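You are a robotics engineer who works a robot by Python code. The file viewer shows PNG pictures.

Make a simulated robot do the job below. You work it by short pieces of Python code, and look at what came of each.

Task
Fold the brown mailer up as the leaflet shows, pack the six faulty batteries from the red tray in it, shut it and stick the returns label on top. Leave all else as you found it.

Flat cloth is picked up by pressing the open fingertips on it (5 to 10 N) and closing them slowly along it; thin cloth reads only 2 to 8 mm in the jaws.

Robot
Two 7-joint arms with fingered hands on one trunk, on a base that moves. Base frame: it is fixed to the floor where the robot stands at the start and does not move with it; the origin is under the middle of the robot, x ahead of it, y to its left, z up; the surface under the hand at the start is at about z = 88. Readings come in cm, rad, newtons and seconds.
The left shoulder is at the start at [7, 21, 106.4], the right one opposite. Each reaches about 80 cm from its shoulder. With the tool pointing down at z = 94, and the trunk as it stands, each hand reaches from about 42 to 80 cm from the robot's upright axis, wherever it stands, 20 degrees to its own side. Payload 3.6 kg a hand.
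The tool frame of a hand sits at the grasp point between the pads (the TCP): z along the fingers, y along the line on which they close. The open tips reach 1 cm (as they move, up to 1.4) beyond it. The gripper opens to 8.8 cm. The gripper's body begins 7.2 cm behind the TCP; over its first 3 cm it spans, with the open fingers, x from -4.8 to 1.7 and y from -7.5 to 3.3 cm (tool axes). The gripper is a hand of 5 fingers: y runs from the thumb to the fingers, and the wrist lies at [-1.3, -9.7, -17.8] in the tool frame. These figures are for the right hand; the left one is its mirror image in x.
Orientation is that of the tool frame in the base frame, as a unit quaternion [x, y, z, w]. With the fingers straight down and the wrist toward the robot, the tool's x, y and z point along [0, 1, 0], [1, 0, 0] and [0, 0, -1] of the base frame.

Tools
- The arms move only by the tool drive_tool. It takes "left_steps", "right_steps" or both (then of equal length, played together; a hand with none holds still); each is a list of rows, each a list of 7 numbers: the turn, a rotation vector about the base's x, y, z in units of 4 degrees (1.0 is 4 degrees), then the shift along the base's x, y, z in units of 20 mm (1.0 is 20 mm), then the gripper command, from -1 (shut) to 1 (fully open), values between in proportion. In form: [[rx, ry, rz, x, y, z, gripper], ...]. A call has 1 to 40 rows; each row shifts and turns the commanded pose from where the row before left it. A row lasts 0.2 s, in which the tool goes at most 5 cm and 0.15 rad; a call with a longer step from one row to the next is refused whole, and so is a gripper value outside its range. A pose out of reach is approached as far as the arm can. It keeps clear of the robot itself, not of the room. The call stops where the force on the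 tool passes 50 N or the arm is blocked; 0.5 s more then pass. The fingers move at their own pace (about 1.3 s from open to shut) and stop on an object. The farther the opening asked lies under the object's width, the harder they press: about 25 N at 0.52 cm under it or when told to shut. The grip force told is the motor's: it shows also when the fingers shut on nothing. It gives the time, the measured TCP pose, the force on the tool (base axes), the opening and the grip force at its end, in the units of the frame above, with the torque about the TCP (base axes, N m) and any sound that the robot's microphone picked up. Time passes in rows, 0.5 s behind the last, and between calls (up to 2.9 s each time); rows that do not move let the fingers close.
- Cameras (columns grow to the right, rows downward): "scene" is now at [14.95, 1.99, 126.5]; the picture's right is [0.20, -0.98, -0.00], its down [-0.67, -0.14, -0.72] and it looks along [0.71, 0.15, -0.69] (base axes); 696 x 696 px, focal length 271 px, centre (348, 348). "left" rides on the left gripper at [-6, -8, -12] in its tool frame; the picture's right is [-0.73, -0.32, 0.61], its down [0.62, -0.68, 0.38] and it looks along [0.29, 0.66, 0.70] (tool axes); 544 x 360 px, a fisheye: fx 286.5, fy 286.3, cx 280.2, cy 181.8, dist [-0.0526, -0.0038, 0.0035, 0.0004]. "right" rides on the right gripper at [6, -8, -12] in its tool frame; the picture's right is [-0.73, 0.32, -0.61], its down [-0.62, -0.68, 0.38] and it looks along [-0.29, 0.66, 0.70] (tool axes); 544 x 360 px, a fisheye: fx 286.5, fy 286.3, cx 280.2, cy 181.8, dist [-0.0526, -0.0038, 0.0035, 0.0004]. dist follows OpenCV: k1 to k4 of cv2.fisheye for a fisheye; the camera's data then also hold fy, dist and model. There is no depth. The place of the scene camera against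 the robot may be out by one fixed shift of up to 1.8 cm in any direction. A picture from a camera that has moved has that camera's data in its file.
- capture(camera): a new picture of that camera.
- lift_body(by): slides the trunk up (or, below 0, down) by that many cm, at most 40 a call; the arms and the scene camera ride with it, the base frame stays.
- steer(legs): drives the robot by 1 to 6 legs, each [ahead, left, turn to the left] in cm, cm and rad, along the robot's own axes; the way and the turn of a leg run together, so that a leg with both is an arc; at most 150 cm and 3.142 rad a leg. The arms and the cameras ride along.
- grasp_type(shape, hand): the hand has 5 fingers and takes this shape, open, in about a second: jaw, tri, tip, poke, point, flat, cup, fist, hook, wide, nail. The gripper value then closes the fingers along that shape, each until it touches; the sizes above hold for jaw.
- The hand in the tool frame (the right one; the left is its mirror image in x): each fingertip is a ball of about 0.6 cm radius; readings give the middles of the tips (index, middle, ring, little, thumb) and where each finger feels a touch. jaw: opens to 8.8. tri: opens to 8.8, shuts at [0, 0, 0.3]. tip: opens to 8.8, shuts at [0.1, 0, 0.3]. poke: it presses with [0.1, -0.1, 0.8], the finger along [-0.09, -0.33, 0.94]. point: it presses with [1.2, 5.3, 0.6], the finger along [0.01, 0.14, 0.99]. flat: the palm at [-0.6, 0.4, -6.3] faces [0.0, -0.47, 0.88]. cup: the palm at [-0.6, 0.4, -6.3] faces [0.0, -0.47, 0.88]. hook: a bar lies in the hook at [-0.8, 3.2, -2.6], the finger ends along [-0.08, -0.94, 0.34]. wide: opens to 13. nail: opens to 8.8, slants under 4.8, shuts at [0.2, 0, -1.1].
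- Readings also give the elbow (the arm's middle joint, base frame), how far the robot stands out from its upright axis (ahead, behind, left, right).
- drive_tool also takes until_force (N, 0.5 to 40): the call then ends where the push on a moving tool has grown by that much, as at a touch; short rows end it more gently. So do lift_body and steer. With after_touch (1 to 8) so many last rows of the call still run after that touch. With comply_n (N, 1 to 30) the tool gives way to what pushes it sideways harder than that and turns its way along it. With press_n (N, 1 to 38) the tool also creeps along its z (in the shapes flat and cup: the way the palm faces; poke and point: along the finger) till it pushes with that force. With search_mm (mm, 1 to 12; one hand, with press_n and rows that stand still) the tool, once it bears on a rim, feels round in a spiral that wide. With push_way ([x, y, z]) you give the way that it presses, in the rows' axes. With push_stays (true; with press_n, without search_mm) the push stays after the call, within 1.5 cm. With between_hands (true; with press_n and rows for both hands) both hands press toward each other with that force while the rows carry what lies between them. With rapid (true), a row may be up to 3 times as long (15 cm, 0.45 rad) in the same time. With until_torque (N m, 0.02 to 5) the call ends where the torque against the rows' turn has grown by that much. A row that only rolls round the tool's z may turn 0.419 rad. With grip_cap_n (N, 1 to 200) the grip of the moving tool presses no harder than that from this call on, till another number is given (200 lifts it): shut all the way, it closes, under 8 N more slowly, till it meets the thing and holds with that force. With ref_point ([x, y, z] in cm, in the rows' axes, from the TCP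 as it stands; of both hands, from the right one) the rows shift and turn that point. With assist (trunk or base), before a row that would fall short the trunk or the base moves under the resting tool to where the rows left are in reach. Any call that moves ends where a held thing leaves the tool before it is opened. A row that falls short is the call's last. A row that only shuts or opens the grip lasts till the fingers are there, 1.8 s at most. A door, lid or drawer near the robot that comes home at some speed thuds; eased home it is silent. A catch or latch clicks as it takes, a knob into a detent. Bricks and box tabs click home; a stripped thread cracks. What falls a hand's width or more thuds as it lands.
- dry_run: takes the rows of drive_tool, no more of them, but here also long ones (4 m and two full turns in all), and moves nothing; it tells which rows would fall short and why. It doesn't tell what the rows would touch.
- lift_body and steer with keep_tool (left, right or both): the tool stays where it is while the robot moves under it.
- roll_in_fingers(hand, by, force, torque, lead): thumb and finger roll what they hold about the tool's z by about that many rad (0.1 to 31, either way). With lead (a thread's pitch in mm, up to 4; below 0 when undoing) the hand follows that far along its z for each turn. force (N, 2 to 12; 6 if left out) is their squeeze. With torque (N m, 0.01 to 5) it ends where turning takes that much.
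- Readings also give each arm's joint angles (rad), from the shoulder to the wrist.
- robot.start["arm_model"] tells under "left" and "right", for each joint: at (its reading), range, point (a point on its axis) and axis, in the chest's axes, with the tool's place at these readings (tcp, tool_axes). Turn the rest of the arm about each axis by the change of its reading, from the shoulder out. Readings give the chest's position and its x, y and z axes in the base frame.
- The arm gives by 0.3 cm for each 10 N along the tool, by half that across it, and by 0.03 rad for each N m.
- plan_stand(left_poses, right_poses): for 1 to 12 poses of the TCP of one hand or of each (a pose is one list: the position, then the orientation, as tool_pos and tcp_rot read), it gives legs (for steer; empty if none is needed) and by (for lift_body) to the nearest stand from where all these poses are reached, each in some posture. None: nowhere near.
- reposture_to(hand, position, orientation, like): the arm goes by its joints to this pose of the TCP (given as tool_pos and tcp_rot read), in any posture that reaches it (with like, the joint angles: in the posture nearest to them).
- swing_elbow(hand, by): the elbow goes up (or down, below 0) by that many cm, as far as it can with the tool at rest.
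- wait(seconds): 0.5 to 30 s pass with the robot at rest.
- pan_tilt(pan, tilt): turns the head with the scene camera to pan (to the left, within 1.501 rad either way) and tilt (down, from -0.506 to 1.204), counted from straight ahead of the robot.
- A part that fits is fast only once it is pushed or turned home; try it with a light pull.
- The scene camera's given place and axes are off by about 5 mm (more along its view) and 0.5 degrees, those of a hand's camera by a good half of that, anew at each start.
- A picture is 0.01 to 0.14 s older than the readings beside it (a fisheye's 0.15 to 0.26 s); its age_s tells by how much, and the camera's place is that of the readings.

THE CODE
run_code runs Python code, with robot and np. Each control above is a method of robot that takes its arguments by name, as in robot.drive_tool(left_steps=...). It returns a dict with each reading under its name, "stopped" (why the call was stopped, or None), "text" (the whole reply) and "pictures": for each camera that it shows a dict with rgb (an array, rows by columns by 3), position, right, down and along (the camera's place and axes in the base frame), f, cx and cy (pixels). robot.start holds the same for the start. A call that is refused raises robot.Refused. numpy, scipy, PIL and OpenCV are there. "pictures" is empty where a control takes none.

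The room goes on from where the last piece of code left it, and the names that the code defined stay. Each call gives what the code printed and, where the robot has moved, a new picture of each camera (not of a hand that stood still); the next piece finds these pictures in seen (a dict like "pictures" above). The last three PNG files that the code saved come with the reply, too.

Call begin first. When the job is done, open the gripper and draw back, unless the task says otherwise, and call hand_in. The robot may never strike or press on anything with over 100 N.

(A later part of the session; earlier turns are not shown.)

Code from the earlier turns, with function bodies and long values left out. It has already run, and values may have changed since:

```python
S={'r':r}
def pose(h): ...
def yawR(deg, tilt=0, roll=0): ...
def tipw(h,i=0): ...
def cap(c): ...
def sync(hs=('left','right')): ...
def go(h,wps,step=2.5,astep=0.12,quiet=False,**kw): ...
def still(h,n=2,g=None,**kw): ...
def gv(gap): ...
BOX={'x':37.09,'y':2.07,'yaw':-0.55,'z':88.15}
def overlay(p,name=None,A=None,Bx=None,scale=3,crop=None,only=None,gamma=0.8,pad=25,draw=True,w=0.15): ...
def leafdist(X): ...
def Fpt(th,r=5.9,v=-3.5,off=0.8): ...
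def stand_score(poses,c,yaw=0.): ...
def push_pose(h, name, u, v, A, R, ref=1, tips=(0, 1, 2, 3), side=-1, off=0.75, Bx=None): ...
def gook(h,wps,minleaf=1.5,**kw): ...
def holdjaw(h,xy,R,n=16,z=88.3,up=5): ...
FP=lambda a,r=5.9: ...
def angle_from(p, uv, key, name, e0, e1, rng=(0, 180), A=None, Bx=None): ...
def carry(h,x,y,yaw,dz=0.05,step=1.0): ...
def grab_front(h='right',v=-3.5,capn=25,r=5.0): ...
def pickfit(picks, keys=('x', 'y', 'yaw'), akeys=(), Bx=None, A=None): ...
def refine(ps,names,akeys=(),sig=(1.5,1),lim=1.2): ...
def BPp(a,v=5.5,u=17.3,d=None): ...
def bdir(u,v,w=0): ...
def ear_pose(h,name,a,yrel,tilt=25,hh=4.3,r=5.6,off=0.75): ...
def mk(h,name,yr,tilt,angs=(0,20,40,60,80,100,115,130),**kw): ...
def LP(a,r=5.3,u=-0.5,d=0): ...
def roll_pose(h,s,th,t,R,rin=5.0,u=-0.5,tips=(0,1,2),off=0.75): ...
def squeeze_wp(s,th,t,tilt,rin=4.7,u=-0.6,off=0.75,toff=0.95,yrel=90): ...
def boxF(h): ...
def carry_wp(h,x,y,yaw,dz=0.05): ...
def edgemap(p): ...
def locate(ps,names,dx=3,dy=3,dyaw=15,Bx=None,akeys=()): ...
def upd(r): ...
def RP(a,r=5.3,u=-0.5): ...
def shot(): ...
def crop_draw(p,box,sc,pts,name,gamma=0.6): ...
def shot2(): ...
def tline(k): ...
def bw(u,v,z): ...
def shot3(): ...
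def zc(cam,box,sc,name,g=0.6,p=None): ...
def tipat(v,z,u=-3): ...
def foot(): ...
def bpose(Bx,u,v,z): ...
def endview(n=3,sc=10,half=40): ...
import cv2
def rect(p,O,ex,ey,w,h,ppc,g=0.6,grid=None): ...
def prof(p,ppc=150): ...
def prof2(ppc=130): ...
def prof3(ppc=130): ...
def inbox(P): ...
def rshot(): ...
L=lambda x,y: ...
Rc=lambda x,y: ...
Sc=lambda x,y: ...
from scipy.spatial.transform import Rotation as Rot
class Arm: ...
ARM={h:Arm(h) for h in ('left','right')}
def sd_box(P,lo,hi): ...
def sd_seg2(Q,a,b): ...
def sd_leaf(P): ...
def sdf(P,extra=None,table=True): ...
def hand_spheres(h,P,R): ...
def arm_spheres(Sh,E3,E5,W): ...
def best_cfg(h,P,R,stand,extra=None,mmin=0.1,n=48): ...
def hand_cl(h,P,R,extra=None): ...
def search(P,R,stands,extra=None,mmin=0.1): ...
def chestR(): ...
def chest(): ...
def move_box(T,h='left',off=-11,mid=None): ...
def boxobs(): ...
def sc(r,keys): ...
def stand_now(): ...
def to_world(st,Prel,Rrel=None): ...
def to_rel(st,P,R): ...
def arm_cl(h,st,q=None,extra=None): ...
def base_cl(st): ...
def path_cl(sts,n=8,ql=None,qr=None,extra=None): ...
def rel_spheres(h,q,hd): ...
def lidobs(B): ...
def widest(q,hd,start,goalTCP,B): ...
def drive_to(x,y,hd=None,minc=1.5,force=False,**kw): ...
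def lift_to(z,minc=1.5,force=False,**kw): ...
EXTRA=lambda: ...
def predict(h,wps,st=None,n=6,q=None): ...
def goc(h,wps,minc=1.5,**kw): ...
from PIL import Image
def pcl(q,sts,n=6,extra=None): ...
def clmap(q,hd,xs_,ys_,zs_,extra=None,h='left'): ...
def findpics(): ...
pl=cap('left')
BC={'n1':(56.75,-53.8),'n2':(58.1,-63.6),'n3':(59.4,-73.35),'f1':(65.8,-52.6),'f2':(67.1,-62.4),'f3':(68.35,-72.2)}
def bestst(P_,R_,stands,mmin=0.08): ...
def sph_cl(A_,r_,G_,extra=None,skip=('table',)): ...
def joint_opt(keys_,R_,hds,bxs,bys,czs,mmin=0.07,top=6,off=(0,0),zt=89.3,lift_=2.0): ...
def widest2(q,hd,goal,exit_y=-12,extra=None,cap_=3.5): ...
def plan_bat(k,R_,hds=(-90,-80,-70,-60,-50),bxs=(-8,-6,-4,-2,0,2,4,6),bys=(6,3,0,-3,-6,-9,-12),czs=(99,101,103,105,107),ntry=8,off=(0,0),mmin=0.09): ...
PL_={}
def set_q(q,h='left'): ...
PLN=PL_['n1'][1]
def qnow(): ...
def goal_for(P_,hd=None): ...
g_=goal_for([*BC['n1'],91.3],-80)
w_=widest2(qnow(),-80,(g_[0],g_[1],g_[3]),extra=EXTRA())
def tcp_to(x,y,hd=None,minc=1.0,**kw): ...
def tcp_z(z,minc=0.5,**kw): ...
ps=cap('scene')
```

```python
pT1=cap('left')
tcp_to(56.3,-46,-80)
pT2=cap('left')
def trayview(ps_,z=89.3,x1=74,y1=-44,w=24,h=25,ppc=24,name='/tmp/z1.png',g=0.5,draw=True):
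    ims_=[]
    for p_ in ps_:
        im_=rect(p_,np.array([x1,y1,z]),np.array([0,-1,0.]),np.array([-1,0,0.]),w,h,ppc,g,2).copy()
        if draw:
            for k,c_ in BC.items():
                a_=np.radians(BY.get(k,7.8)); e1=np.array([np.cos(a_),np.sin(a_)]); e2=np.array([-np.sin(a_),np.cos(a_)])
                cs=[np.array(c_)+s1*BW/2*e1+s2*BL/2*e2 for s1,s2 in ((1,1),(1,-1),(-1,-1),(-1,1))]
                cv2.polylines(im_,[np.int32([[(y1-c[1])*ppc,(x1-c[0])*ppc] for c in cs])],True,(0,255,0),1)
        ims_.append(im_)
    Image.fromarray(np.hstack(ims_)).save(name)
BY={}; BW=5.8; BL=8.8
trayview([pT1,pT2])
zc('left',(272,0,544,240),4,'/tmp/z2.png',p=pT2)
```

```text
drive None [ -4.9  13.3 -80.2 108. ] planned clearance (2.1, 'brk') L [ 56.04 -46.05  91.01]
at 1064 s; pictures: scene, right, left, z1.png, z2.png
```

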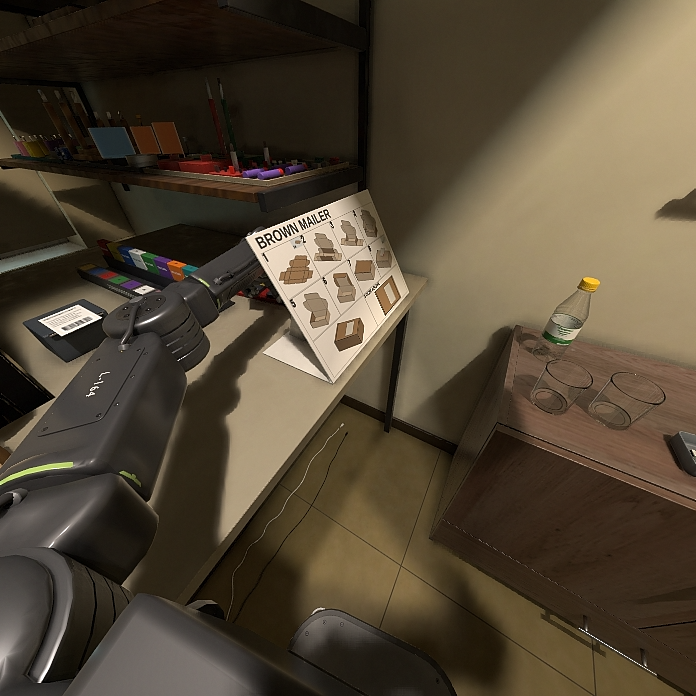

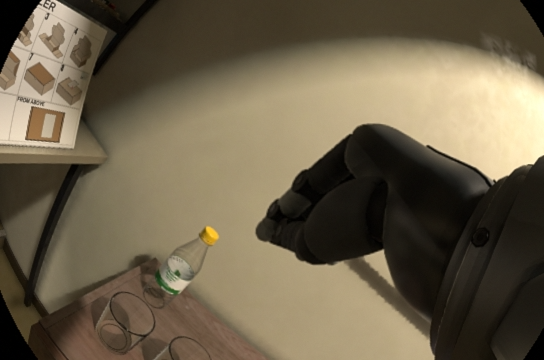

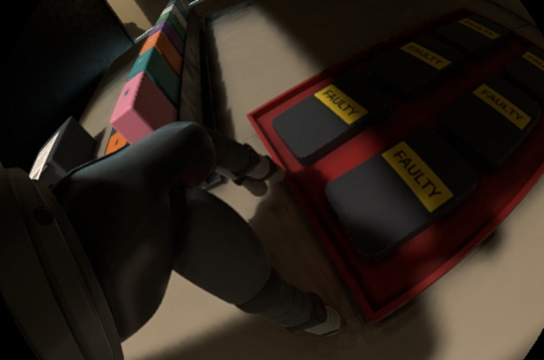

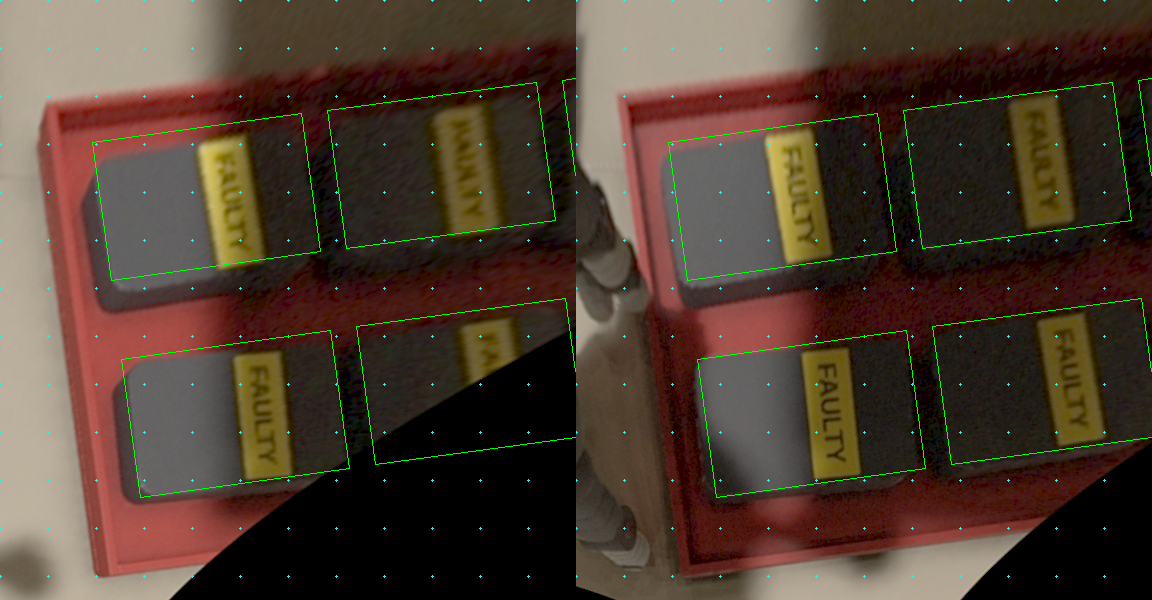

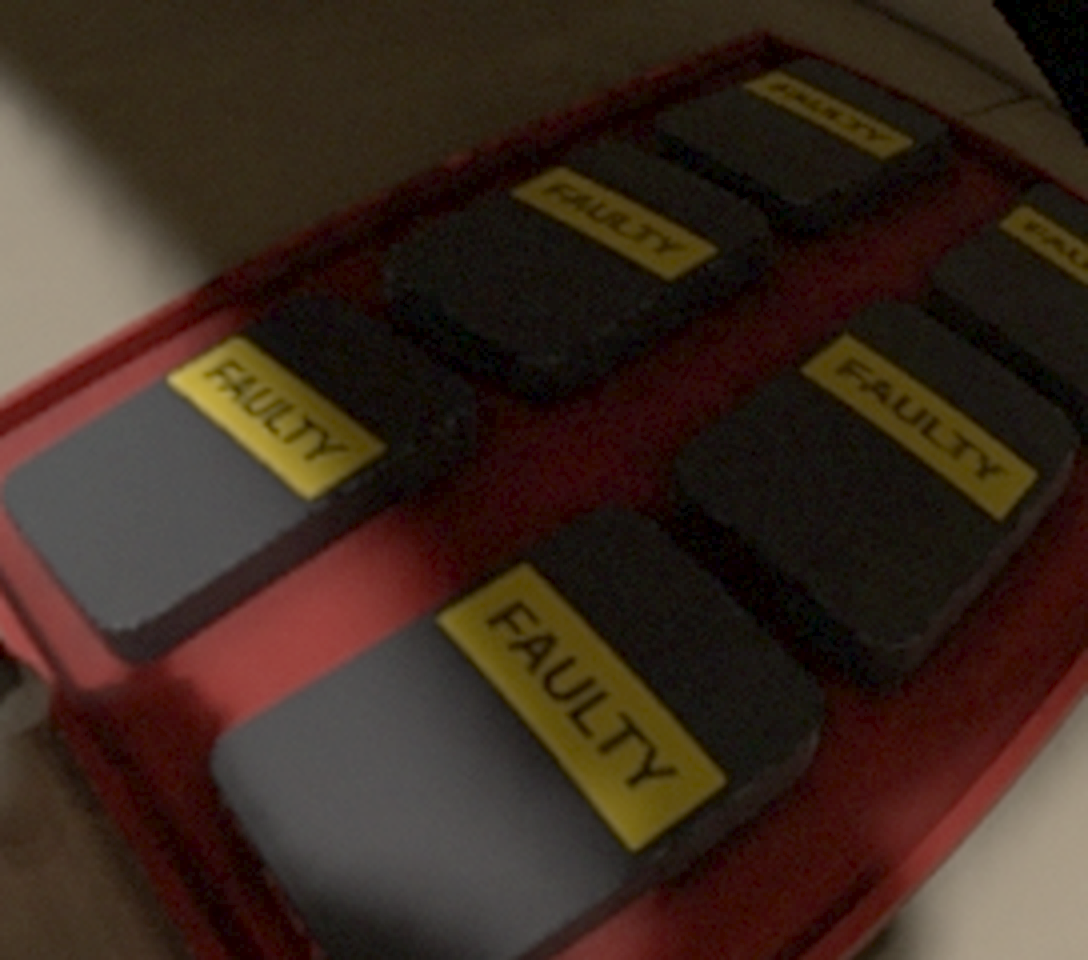

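```python
BC['n1']=(56.7,-53.5)
tcp_to(*BC['n1'],-80,until_force=6)
P_,R_=pose('left'); print(np.round(P_,2), np.round(R_.as_matrix()[:,1],3))
Rg=yawR(5,0,-17)
go('left',[(np.array([*BC['n1'],90.8]),Rg,gv(8.0))],step=0.8)
print([np.round(tipw('left',i),2) for i in (0,1,4)])
pl=cap('left'); trayview([pl]); zc('left',(136,60,544,360),2.5,'/tmp/z2.png',p=pl,g=0.45)
```

```text
drive None [ -4.4   6.  -80.4 108.1] planned clearance (1.9, 'brk') L [ 56.54 -53.66  91.03]
[ 56.54 -53.66  91.03] [ 1.    0.07 -0.  ]
  L [ 56.64 -53.53  90.75] err [-0.06 -0.03 -0.05] 0.01 F [0.7, 1.4, 0.0] gap 8.16 gf 0.0 mg 0.09 
[array([ 61.33, -53.9 ,  90.69]), array([ 61.19, -52.54,  90.31]), array([ 51.94, -53.97,  90.54])]
Traceback (most recent call last):
  File "code190", line 7, in <module>
    pl=cap('left'); trayview([pl]); zc('left',(136,60,544,360),2.5,'/tmp/z2.png',p=pl,g=0.45)
                                    ~~^^^^^^^^^^^^^^^^^^^^^^^^^^^^^^^^^^^^^^^^^^^^^^^^^^^^^^^
  File "code95", line 5, in zc
    im=Image.fromarray(p['rgb']).crop(box).resize(((box[2]-box[0])*sc,(box[3]-box[1])*sc),Image.LANCZOS)
TypeError: 'float' object cannot be interpreted as an integer
at 1068 s; pictures: scene, right, left, z1.png
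```

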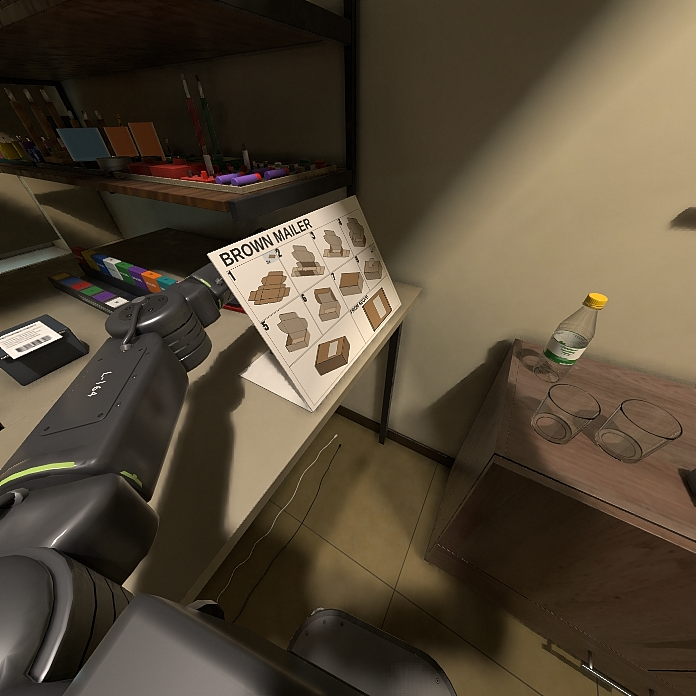

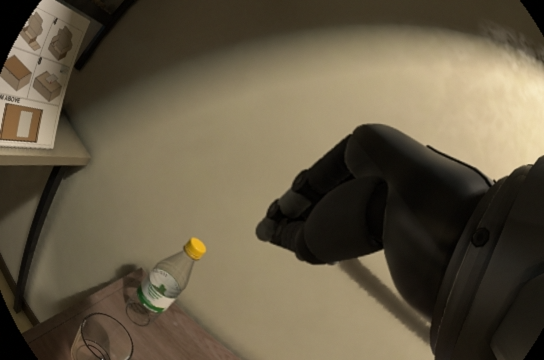

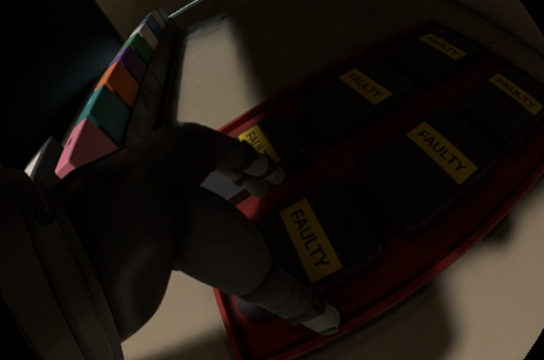

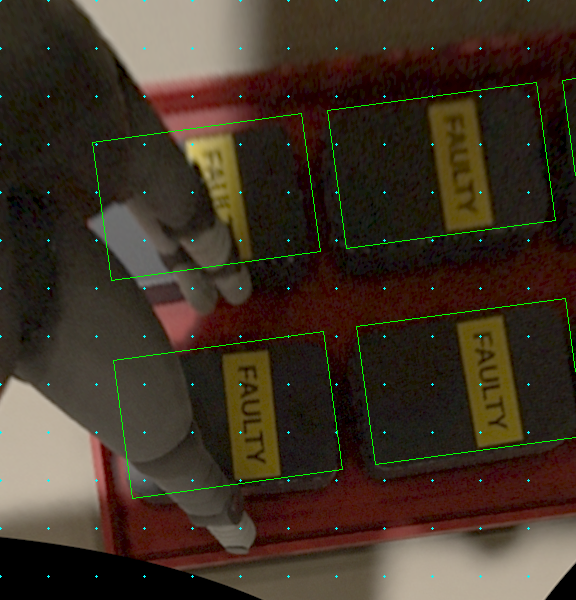

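```python
still('left',3,gv(7.4))
go('left',[(np.array([*BC['n1'],88.9]),Rg,gv(7.4))],step=0.3,until_force=3)
print([np.round(tipw('left',i),2) for i in (0,1,4)], tline('left_joint angles'))
still('left',8,-1,grip_cap_n=14)
print([np.round(tipw('left',i),2) for i in (0,1,4)],tline('left_fingertips'))
pl=cap('left'); zc('left',(136,100,444,360),3,'/tmp/z2.png',p=pl,g=0.4)
```

```text
L [ 56.63 -53.54  90.76] err [-0.07 -0.04 -0.04] 0.01 F [0.6, 0.8, -0.4] gap 7.49 gf 0.0 mg 0.09 
  EXTRA {'stopped in row 7 (left hand)': "the force on the tool changed by as much as was asked; the commanded pose now lies on the row's line, as far along as the tool got"}
STOPPED: stopped in row 7 (left hand): the force on the tool changed by as much as was asked; the commanded pose now lies on the row's line, as far along as the tool got
  L [ 56.58 -53.5   89.66] err [0. 0. 0.] 0.00 F [0.9, 1.4, 0.0] gap 7.48 gf 0.1 mg 0.10 ('touch', [None, None, None, None, [-0.35, -4.84, 0.61]])
[array([ 60.91, -53.84,  89.47]), array([ 60.86, -52.55,  89.12]), array([ 52.33, -53.96,  89.39])] left_joint angles: [1.482, 0.689, -1.401, 0.71, 0.791, -1.311, 1.681]
  L [ 56.57 -53.49  89.69] err [-0.01  0.01  0.03] 0.00 F [0.6, 0.1, 0.8] gap 4.89 gf 14.1 mg 0.10 ('touch', [[-0.65, 2.81, 0.32], [0.78, 2.77, 0.32], None, None, [0.04, -2.93, 0.32]])
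[array([ 59.84, -53.94,  89.56]), array([ 59.67, -52.65,  89.22]), array([ 53.5 , -53.89,  89.39])] left_fingertips: [[-0.67, 3.22, 0.33], [0.67, 3.16, 0.28], [2.15, -0.58, -5.23], [3.04, -0.65, -5.6], [-0.03, -3.09, 0.33]]
at 1073 s; pictures: scene, left, z2.png
```

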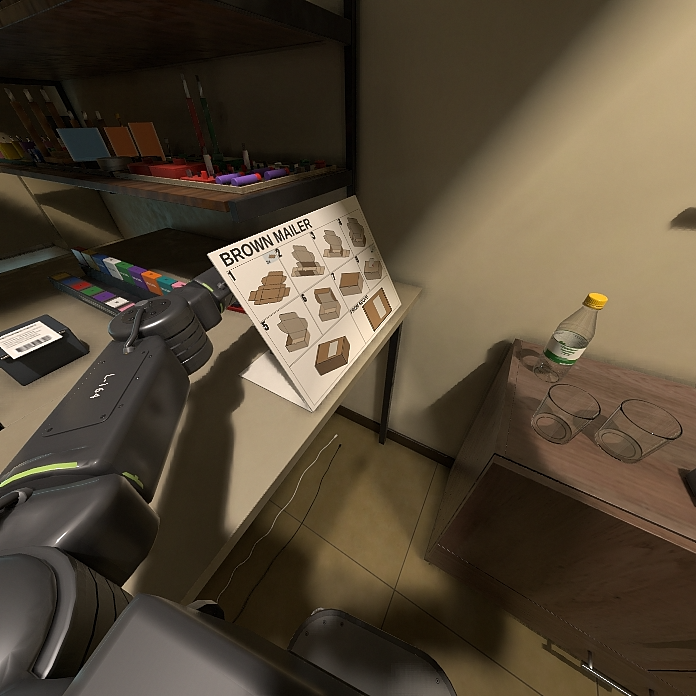

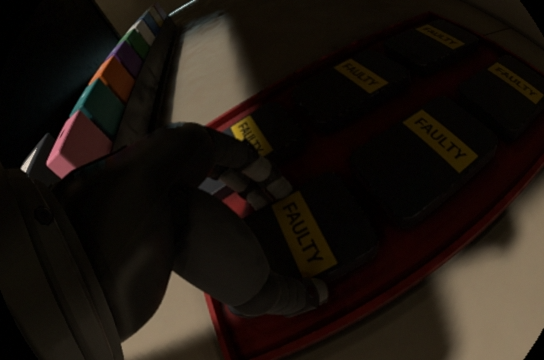

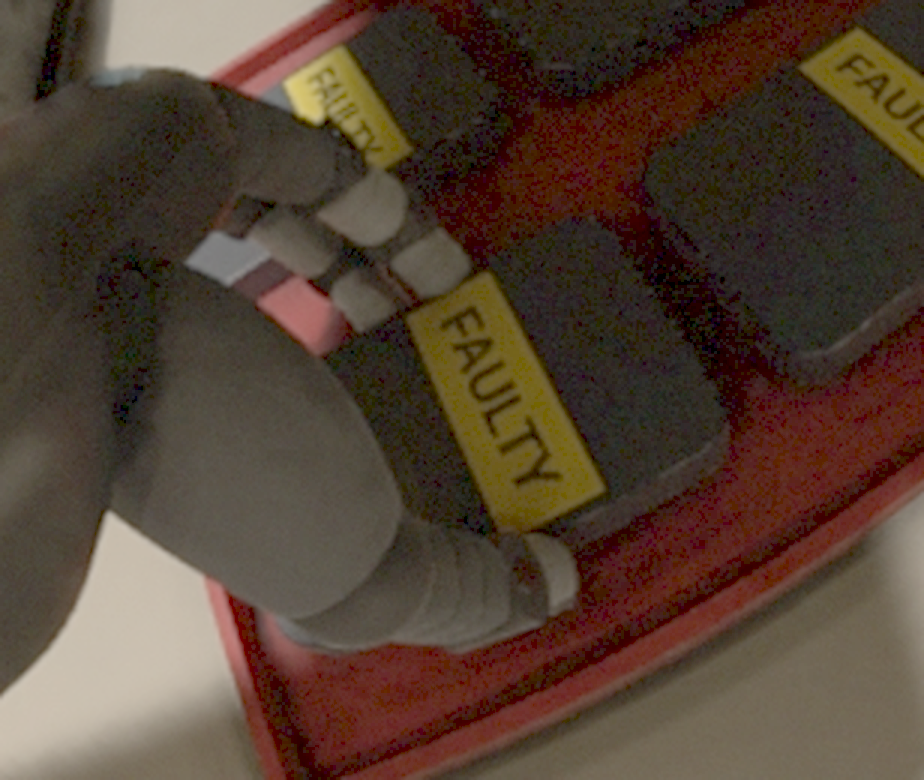

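```python
def fmean(h='left',s=1.5):
    r=robot.wait(seconds=s); upd(r); return np.array(r[h+'_wrist_force']),np.array(r[h+'_wrist_torque'])
r=robot.lift_body(by=1.6,until_force=6); upd(r); sync(); print(r['stopped'],pose('left')[0])
print(fmean(),tline('left_finger_gap'),tline('left_fingertips'))
pl=cap('left'); zc('left',(136,100,444,360),3,'/tmp/z2.png',p=pl,g=0.4)
```

```text
None [ 56.57 -53.64  91.  ]
(array([-0.1,  0.3, -0.7]), array([-0.02,  0.  ,  0.02])) left_finger_gap: 4.82 left_fingertips: [[-0.67, 3.22, 0.33], [0.67, 3.16, 0.28], [2.18, -0.47, -5.42], [3.14, -0.49, -5.99], [0.0, -3.08, 0.21]]
at 1076 s; pictures: scene, right, left, z2.png
```

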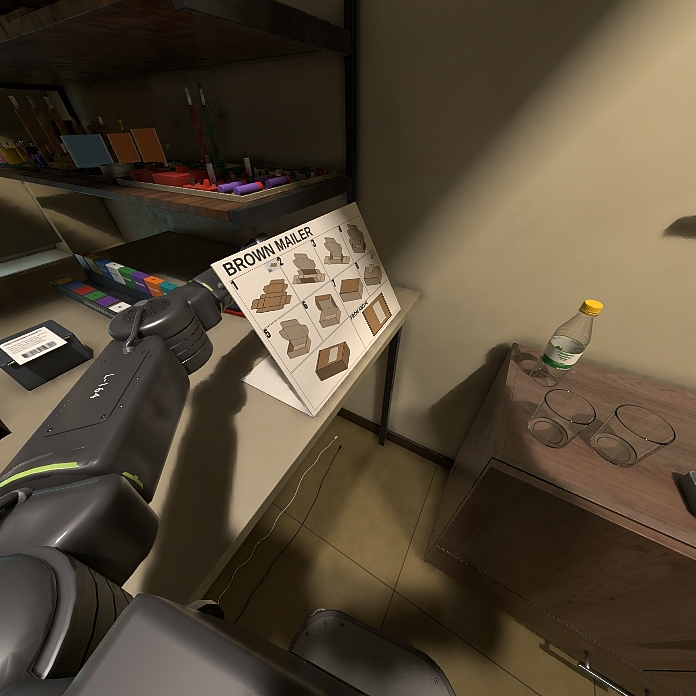

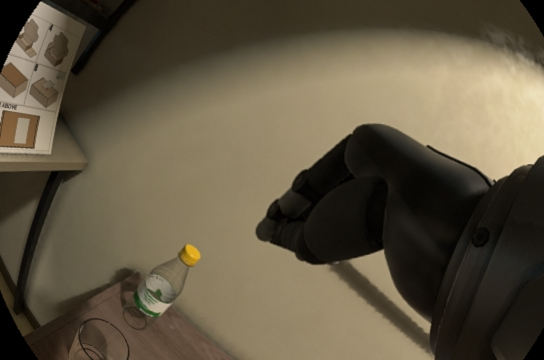

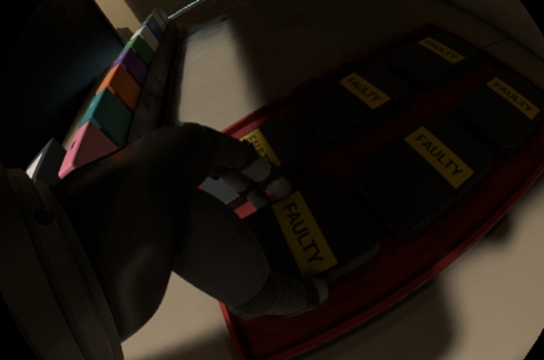

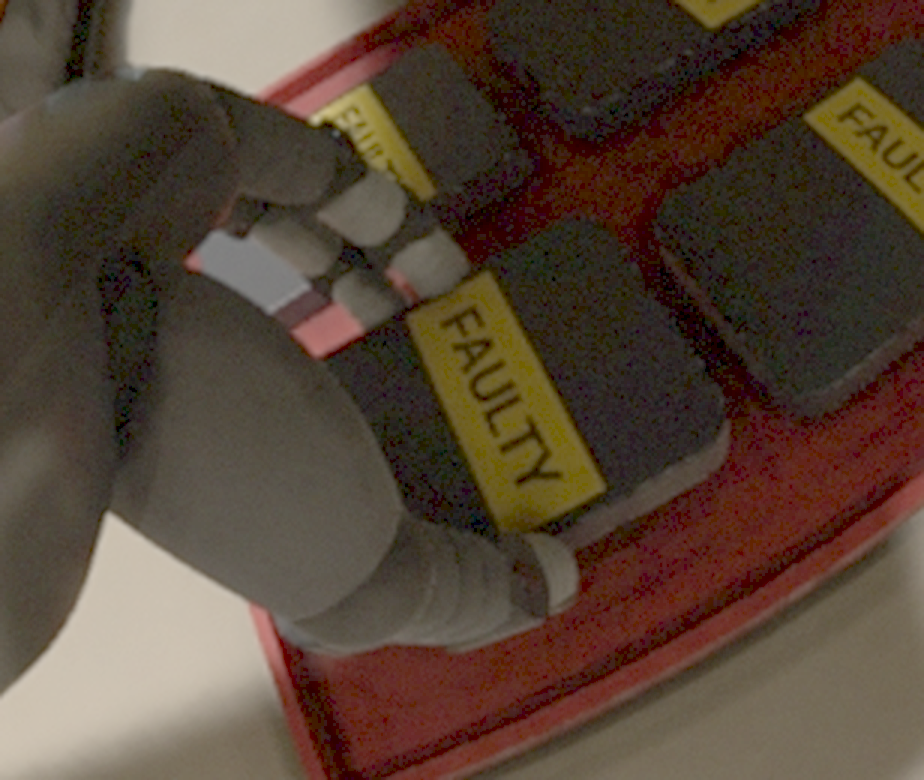

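```python
def held():
    t=S['r']['text']; return S['r']['left_finger_gap']
r=robot.lift_body(by=0.4); upd(r); sync()
tcp_to(55.0,-36,-80); print(held())
tcp_to(52.0,-12,-80); print(held())
tcp_z(101)
pt=bw(0.4,-5.0,101)
tcp_to(pt[0],pt[1],-85); print(held())
pl=cap('left'); ps=cap('scene'); overlay(pl,'/tmp/z1.png',scale=2)
print(inbox(pose('left')[0]))
```

```text
drive None [ -6.2  23.1 -79.9 109.9] planned clearance (1.1, 'brk') L [ 55.05 -36.1   91.74]
4.81
drive None [ -9.1  46.7 -80.  110. ] planned clearance (3.2, 'leaf') L [ 52.08 -12.46  91.63]
4.81
lift None [ -9.1  46.7 -80.  119.6] (9.1, 'box') L [ 51.97 -12.37 100.97]
Traceback (most recent call last):
  File "code193", line 8, in <module>
    tcp_to(pt[0],pt[1],-85); print(held())
    ~~~~~~^^^^^^^^^^^^^^^^^
  File "code188", line 3, in tcp_to
    g_=goal_for([x,y,pose('left')[0][2]],hd); drive_to(g_[0],g_[1],g_[2],minc=minc,**kw)
                                              ~~~~~~~~^^^^^^^^^^^^^^^^^^^^^^^^^^^^^^^^^^
  File "code156", line 13, in drive_to
    if worst[0]<minc and not force: raise RuntimeError(f'drive not run {worst}')
                                    ^^^^^^^^^^^^^^^^^^^^^^^^^^^^^^^^^^^^^^^^^^^^
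RuntimeError: drive not run (-4.7, 'lid')
at 1083 s; pictures: scene, right, left
```

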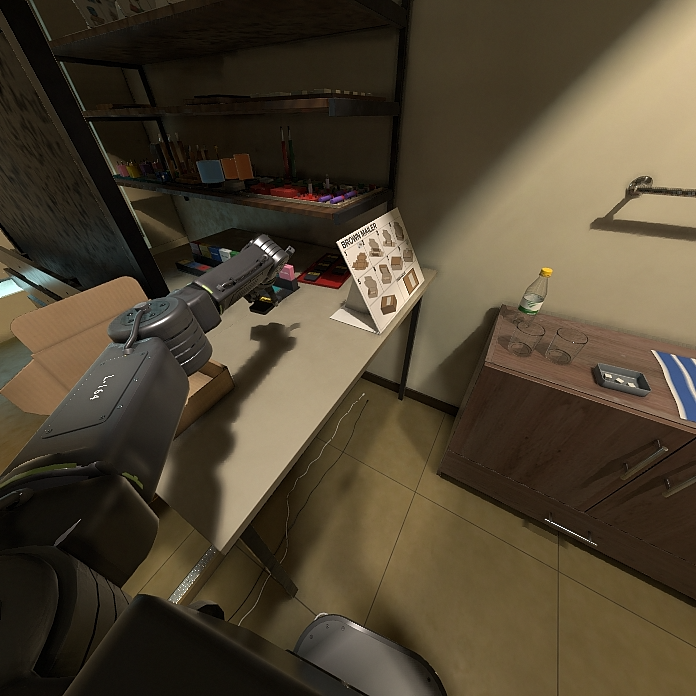

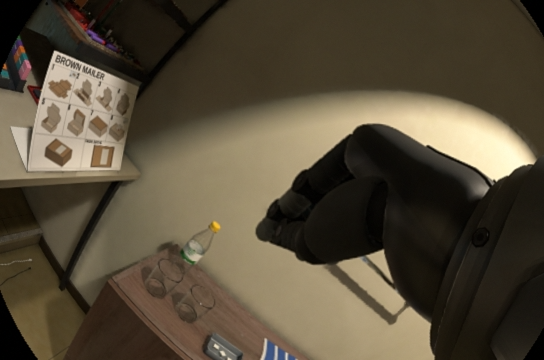

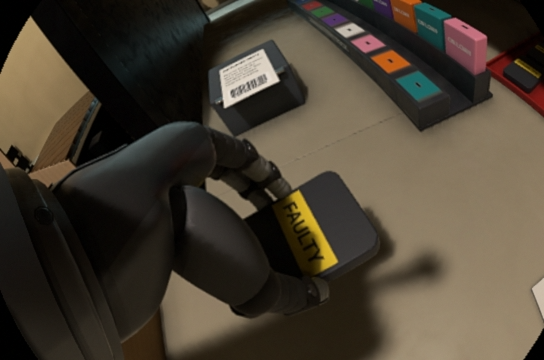

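```python
pLab2=cap('left')
s_=stand_now(); drive_to(s_[0],s_[1],-85)
pt=bw(0.0,-5.0,101); print(pt, goal_for(pt,-85), arm_cl('left',goal_for(pt,-85),None,EXTRA()))
tcp_to(pt[0],pt[1],None,minc=0.3); print(held())
pl=cap('left'); ps=cap('scene'); overlay(pl,'/tmp/z1.png',scale=2)
print(inbox(pose('left')[0]))
```

```text
drive None [ -9.7  46.5 -84.9 119.6] planned clearance (7.3, 'leaf') L [ 46.89 -17.52 100.92]
[ 53.97  15.4  101.  ] (np.float64(-2.417457009920035), np.float64(79.58386584045847), -85, np.float64(119.63999999999999)) (1.3, 'lid')
drive None [ -2.   79.6 -84.7 119.5] planned clearance (1.3, 'lid') L [ 53.94  15.73 101.15]
4.86
/tmp/z1.png crop (0, 0, 544, 360) scale 2
[ -0.02  -4.67 101.15]
at 1087 s; pictures: scene, right, left, z1.png
```

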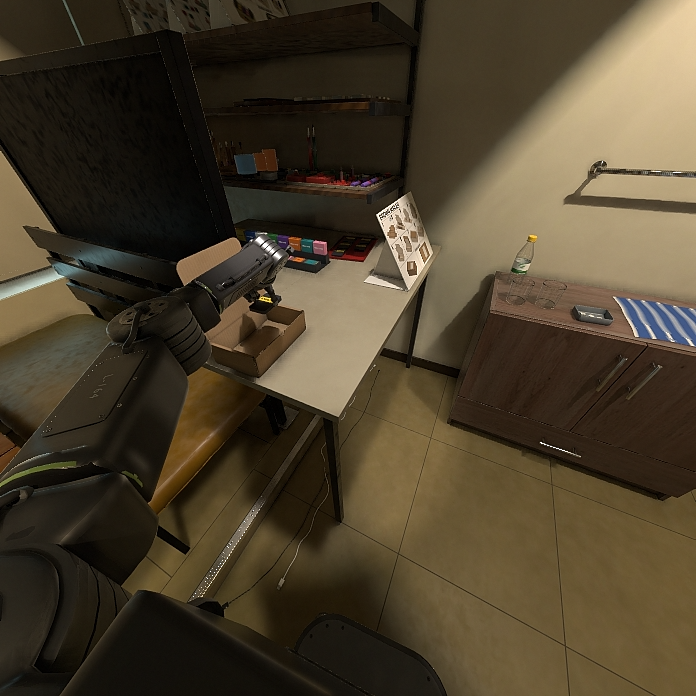

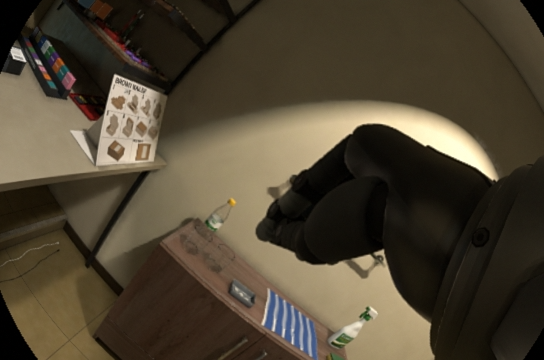

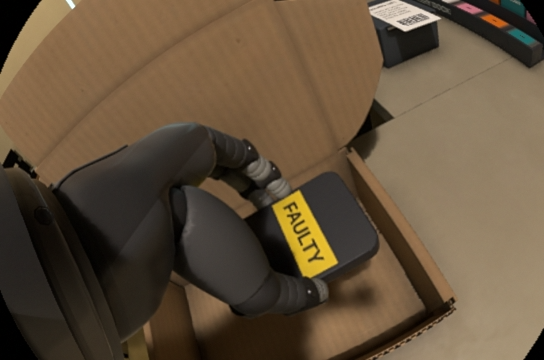

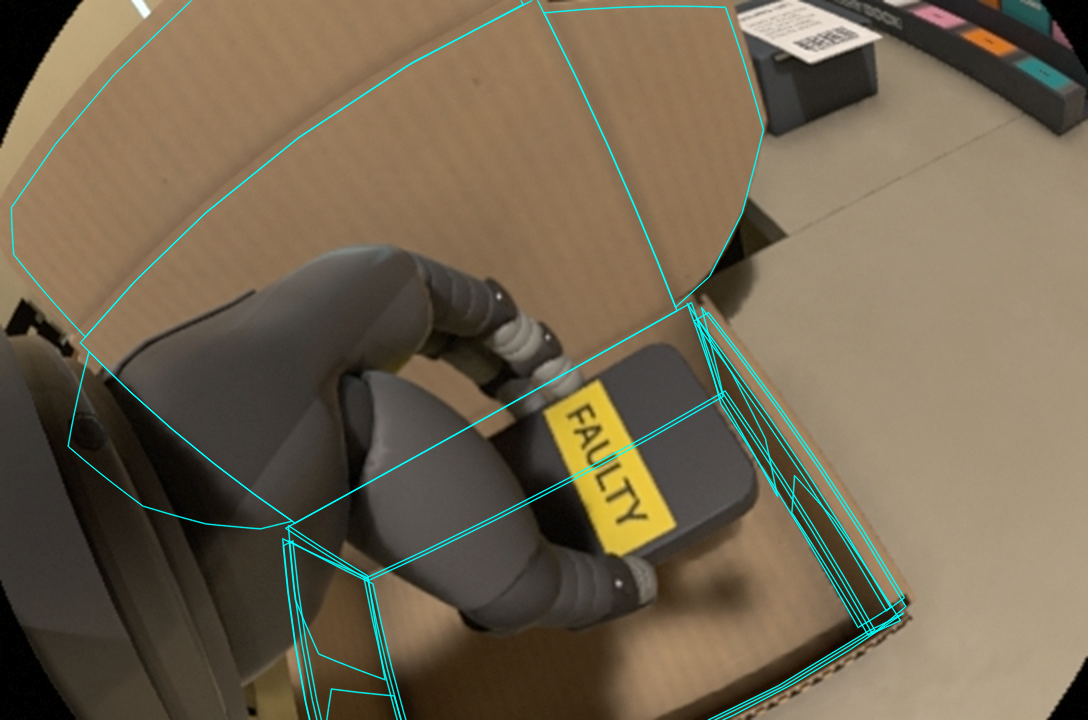

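```python
def lower_in(u,v,zt):
    P_,R_=pose('left'); T_=bw(u,v,P_[2])
    if np.linalg.norm(T_-P_)>0.15: go('left',[(T_,R_,-1)],step=0.6)
    r=robot.lift_body(by=float(zt+2.0-pose('left')[0][2]),until_force=4); upd(r); sync(); print(r['stopped'],inbox(pose('left')[0]),tline('left_wrist_force'))
    if r['stopped']: return
    P_,R_=pose('left'); T_=bw(u,v,zt-0.8)
    go('left',[(T_,R_,-1)],step=0.25,until_force=2.5); print(inbox(pose('left')[0]))
lower_in(0.2,-5.0,89.6)
pl=cap('left'); overlay(pl,'/tmp/z1.png',scale=2)
```

```text
L [ 54.21  15.46 100.99] err [ 0.04  0.05 -0.16] 0.00 F [-0.1, 0.2, -1.5] gap 4.86 gf 14.2 mg 0.11 ('touch', [[-0.7, 2.86, 0.31], [0.7, 2.76, 0.48], None, None, [0.01, -2.75, 0.29]])
None [ 0.06 -4.94 91.68] left_wrist_force: [0.4, 0.3, -1.7]
  EXTRA {'stopped in row 11 (left hand)': "the force on the tool changed by as much as was asked; the commanded pose now lies on the row's line, as far along as the tool got"}
STOPPED: stopped in row 11 (left hand): the force on the tool changed by as much as was asked; the commanded pose now lies on the row's line, as far along as the tool got
  L [54.37 15.43 89.6 ] err [0. 0. 0.] 0.00 F [0.9, -1.2, 0.0] gap 4.83 gf 14.2 mg 0.16 ('touch', [[-0.71, 2.92, 0.31], [0.7, 2.81, 0.42], None, None, [0.05, -2.72, 0.28]])
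[ 0.4  -4.98 89.6 ]
/tmp/z1.png crop (0, 0, 544, 360) scale 2
at 1097 s; pictures: scene, right, left, z1.png
```

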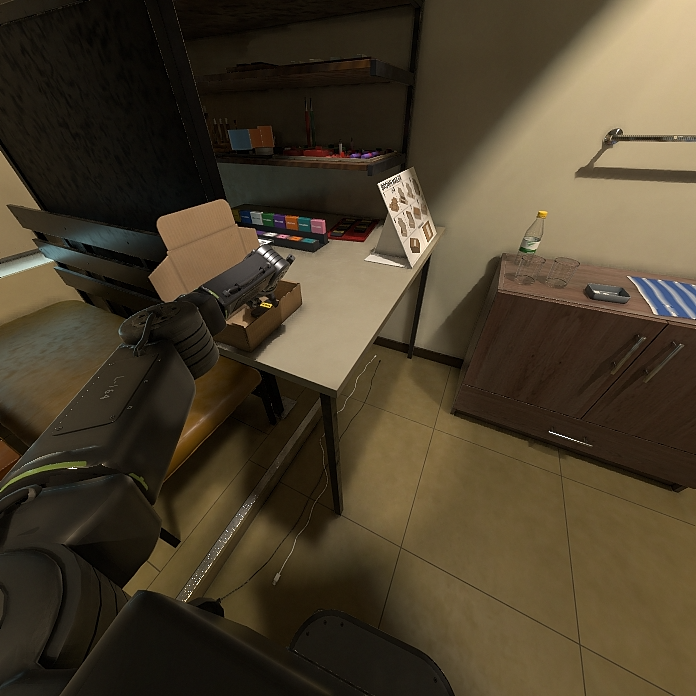

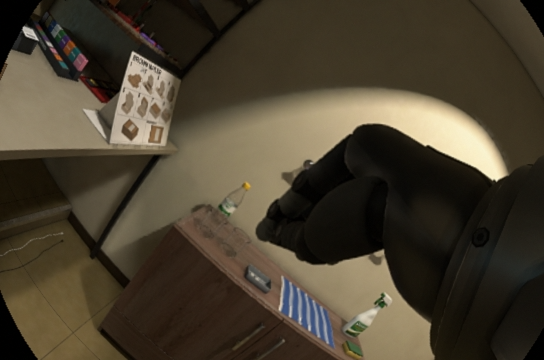

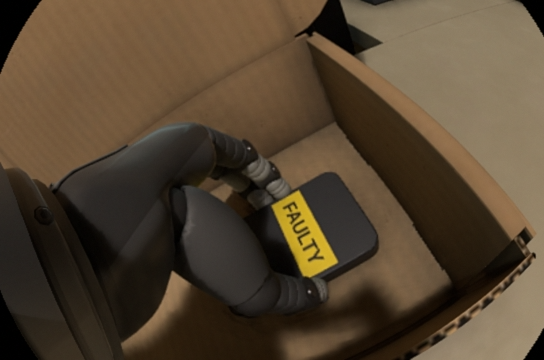

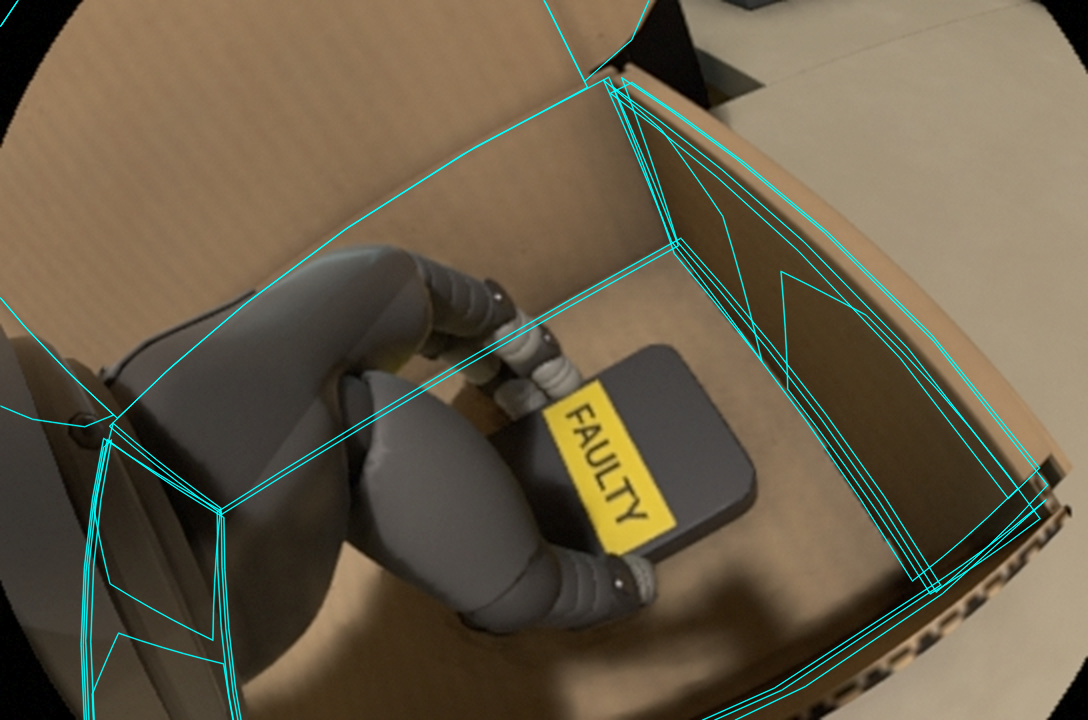

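```python
def release_up(z=102):
    still('left',5,gv(6.4))
    r=robot.lift_body(by=float(z-pose('left')[0][2]),until_force=5); upd(r); sync(); print(r['stopped'],inbox(pose('left')[0]))
release_up()
def boxview(p_,z=89.4,name='/tmp/z1.png',g=0.6):
    a_=np.radians(BOX['yaw']); eu=np.array([np.cos(a_),np.sin(a_),0]); ev=np.array([-np.sin(a_),np.cos(a_),0])
    im_=rect(p_,bw(10,14,z),-ev,-eu,28,20,30,g,2); Image.fromarray(im_).save(name)
pl=cap('left'); boxview(pl)
for k in ('f1','n2','f2'):
    PL_[k]=plan_bat(k,yawR(6,0,-17),hds=(-85,-80),ntry=10)
```

```text
L [54.37 15.43 89.61] err [0.   0.   0.01] 0.00 F [-0.2, -0.2, 0.5] gap 6.53 gf 0.1 mg 0.16 
None [  0.21  -5.04 101.97]
f1 1.7 (2, 0, -80, 107) [ 1.61  0.96 -1.69  1.07  0.95 -1.31  1.82] mg 0.11 base 4.5 [[-9.0, 42.0], [-7.0, 6.0], [-3.0, 0.0], [2.0, 0.0]] [(1.9, 'brk'), (1.7, 'rack2'), (2.3, 'brk')]
f1 1.7 (0, -6, -80, 107) [ 1.67  1.18 -1.75  1.31  0.94 -1.31  1.85] mg 0.1 base 7.5 [[-11.0, 36.0], [-9.0, 0.0], [-5.0, -6.0], [0.0, -6.0]] [(1.9, 'brk'), (1.7, 'rack2'), (2.3, 'brk')]
n2 0.9 (2, 0, -85, 103) [ 1.7   0.63 -1.81  0.62  1.09 -1.32  1.75] mg 0.09 base 3.2 [[-5.0, 52.5], [2.0, 0.0]] [(0.9, 'leaf')]
n2 0.8 (2, 0, -85, 107) [ 1.56  0.65 -1.62  0.63  0.94 -1.31  1.78] mg 0.1 base 3.2 [[-5.0, 52.5], [2.0, 0.0]] [(0.8, 'leaf')]
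f2 1.9 (2, -6, -80, 99) [ 1.73  0.73 -1.67  0.63  1.03 -1.32  1.55] mg 0.1 base 5.5 [[-10.0, 45.0], [-8.0, 9.0], [2.0, -6.0]] [(1.9, 'brk'), (1.9, 'brk')]
f2 1.9 (2, -6, -80, 101) [ 1.69  0.74 -1.66  0.66  1.01 -1.3   1.58] mg 0.12 base 5.5 [[-10.0, 45.0], [-8.0, 9.0], [2.0, -6.0]] [(1.9, 'brk'), (1.9, 'brk')]
at 1107 s; pictures: scene, right, left, z1.png
```

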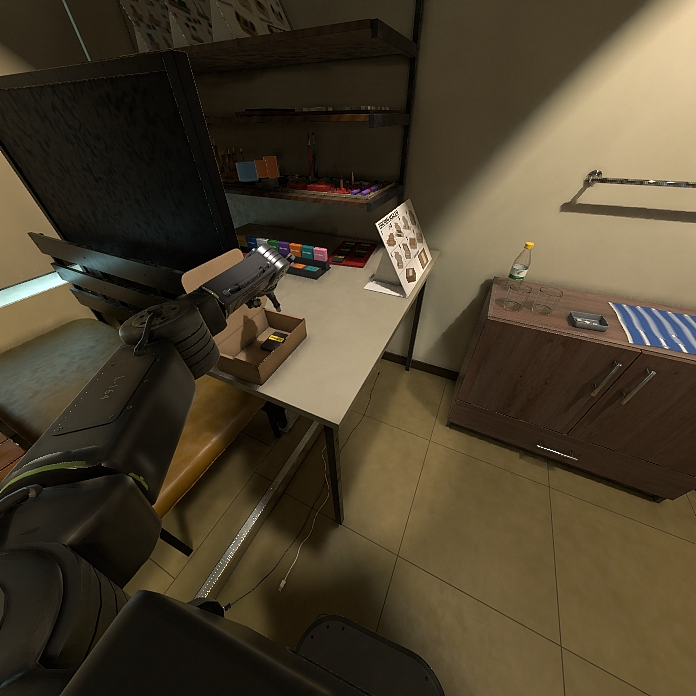

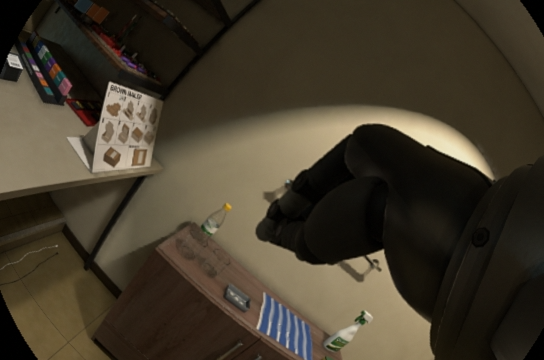

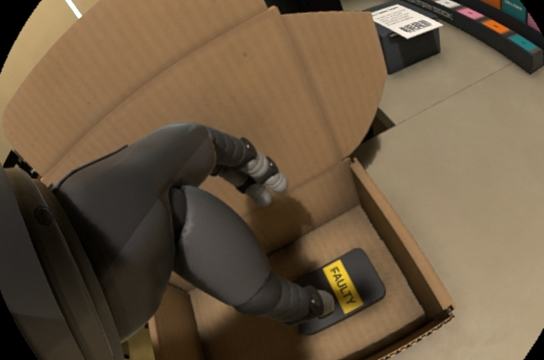

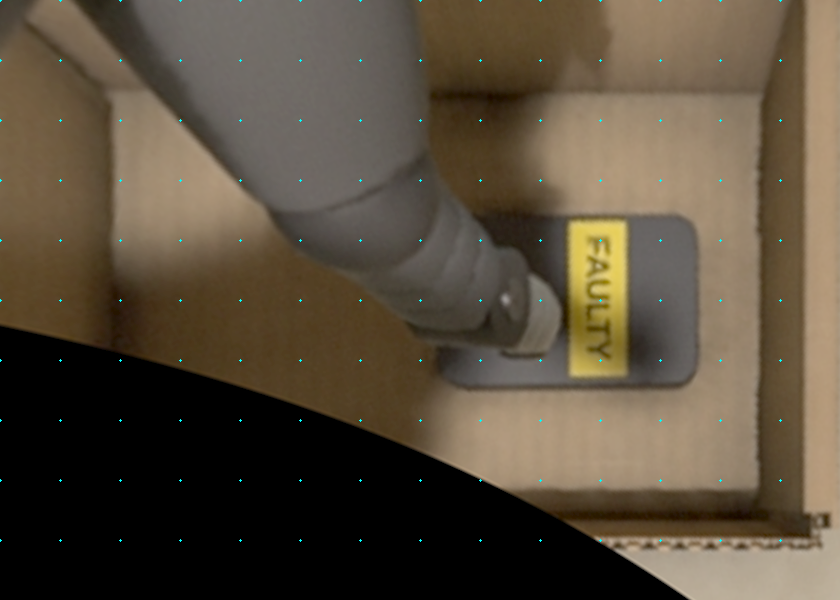

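```python
WAY={}
def prep(k,q,hd,zc_=91.2,off=(0,0)):
    tcp_to(49,-9,None,minc=0.3)
    s_=stand_now()
    if abs(s_[2]-hd)>1.0: drive_to(s_[0],s_[1],hd)
    f_=ARM['left'].fk(np.array(q)); zrel=f_['P'][2]
    if stand_now()[3]+zrel<101: lift_to(101.5-zrel)
    set_q(q); still('left',3,gv(7.4))
    g_=goal_for([BC[k][0]+off[0],BC[k][1]+off[1],zc_],hd)
    w_=widest2(qnow(),hd,(g_[0],g_[1],g_[3]),extra=EXTRA()); print('goal',np.round(g_,1),round(w_[0],1),w_[1].round(1).tolist(),w_[2])
    WAY[k]=(w_[1],hd,g_[3]); return w_[0]
def goin(k,zc_=91.2,minc=0.8):
    W_,hd,cz=WAY[k]
    drive_to(W_[0][0]-1,W_[0][1],hd); tcp_z(zc_)
    for i,w in enumerate(W_[1:]):
        s_=stand_now(); d_=np.array(w)-s_[:2]; L_=np.linalg.norm(d_)
        if L_>22:
            m_=np.array(w)-d_/L_*14; drive_to(m_[0],m_[1],hd,minc=minc)
        drive_to(w[0],w[1],hd,minc=minc,until_force=6)
    print(np.round(pose('left')[0],2),tline('left_joint angles'))
BC['f1']=(65.6,-52.4); BY['f1']=9
c_=prep('f1',PL_['f1'][0][1][3],-80)
if c_>1.2:
    goin('f1')
    pl=cap('left'); trayview([pl],z=89.5,ppc=30)
```

```text
drive None [ -7.5  55.1 -84.7 122.6] planned clearance (0.8, 'lid') L [ 49.21  -9.5  101.94]
drive None [ -7.4  55.1 -79.8 122.6] planned clearance (3.0, 'wing') L [ 54.31  -4.45 101.9 ]
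target [ 56.6   2.7 104.9] cl (-1.1, 'wing')
None left_joint angles: [1.522, 1.0, -1.541, 1.127, 0.867, -1.351, 1.812] [ 56.52   2.69 104.91] (-7.38, 55.09, np.float64(-79.81302086172367), 123.13)
  L [ 56.51   2.73 104.78] err [-0.01  0.04 -0.13] 0.00 F [-0.2, -0.7, 0.2] gap 7.43 gf 0.1 mg 0.06 
goal [  1.9   0.2 -80.  109.3] 1.3 [[-8.1, 40.7], [-6.1, 3.2], [0.9, -1.3], [1.9, 0.2]] [(1.5, 'brk'), (1.4, 'rack2'), (1.3, 'rack2')]
Traceback (most recent call last):
  File "code197", line 24, in <module>
    goin('f1')
    ~~~~^^^^^^
  File "code197", line 14, in goin
    drive_to(W_[0][0]-1,W_[0][1],hd); tcp_z(zc_)
    ~~~~~~~~^^^^^^^^^^^^^^^^^^^^^^^^
  File "code156", line 13, in drive_to
    if worst[0]<minc and not force: raise RuntimeError(f'drive not run {worst}')
                                    ^^^^^^^^^^^^^^^^^^^^^^^^^^^^^^^^^^^^^^^^^^^^
RuntimeError: drive not run (-0.9, 'wing')
at 1113 s; pictures: scene, right, left
```

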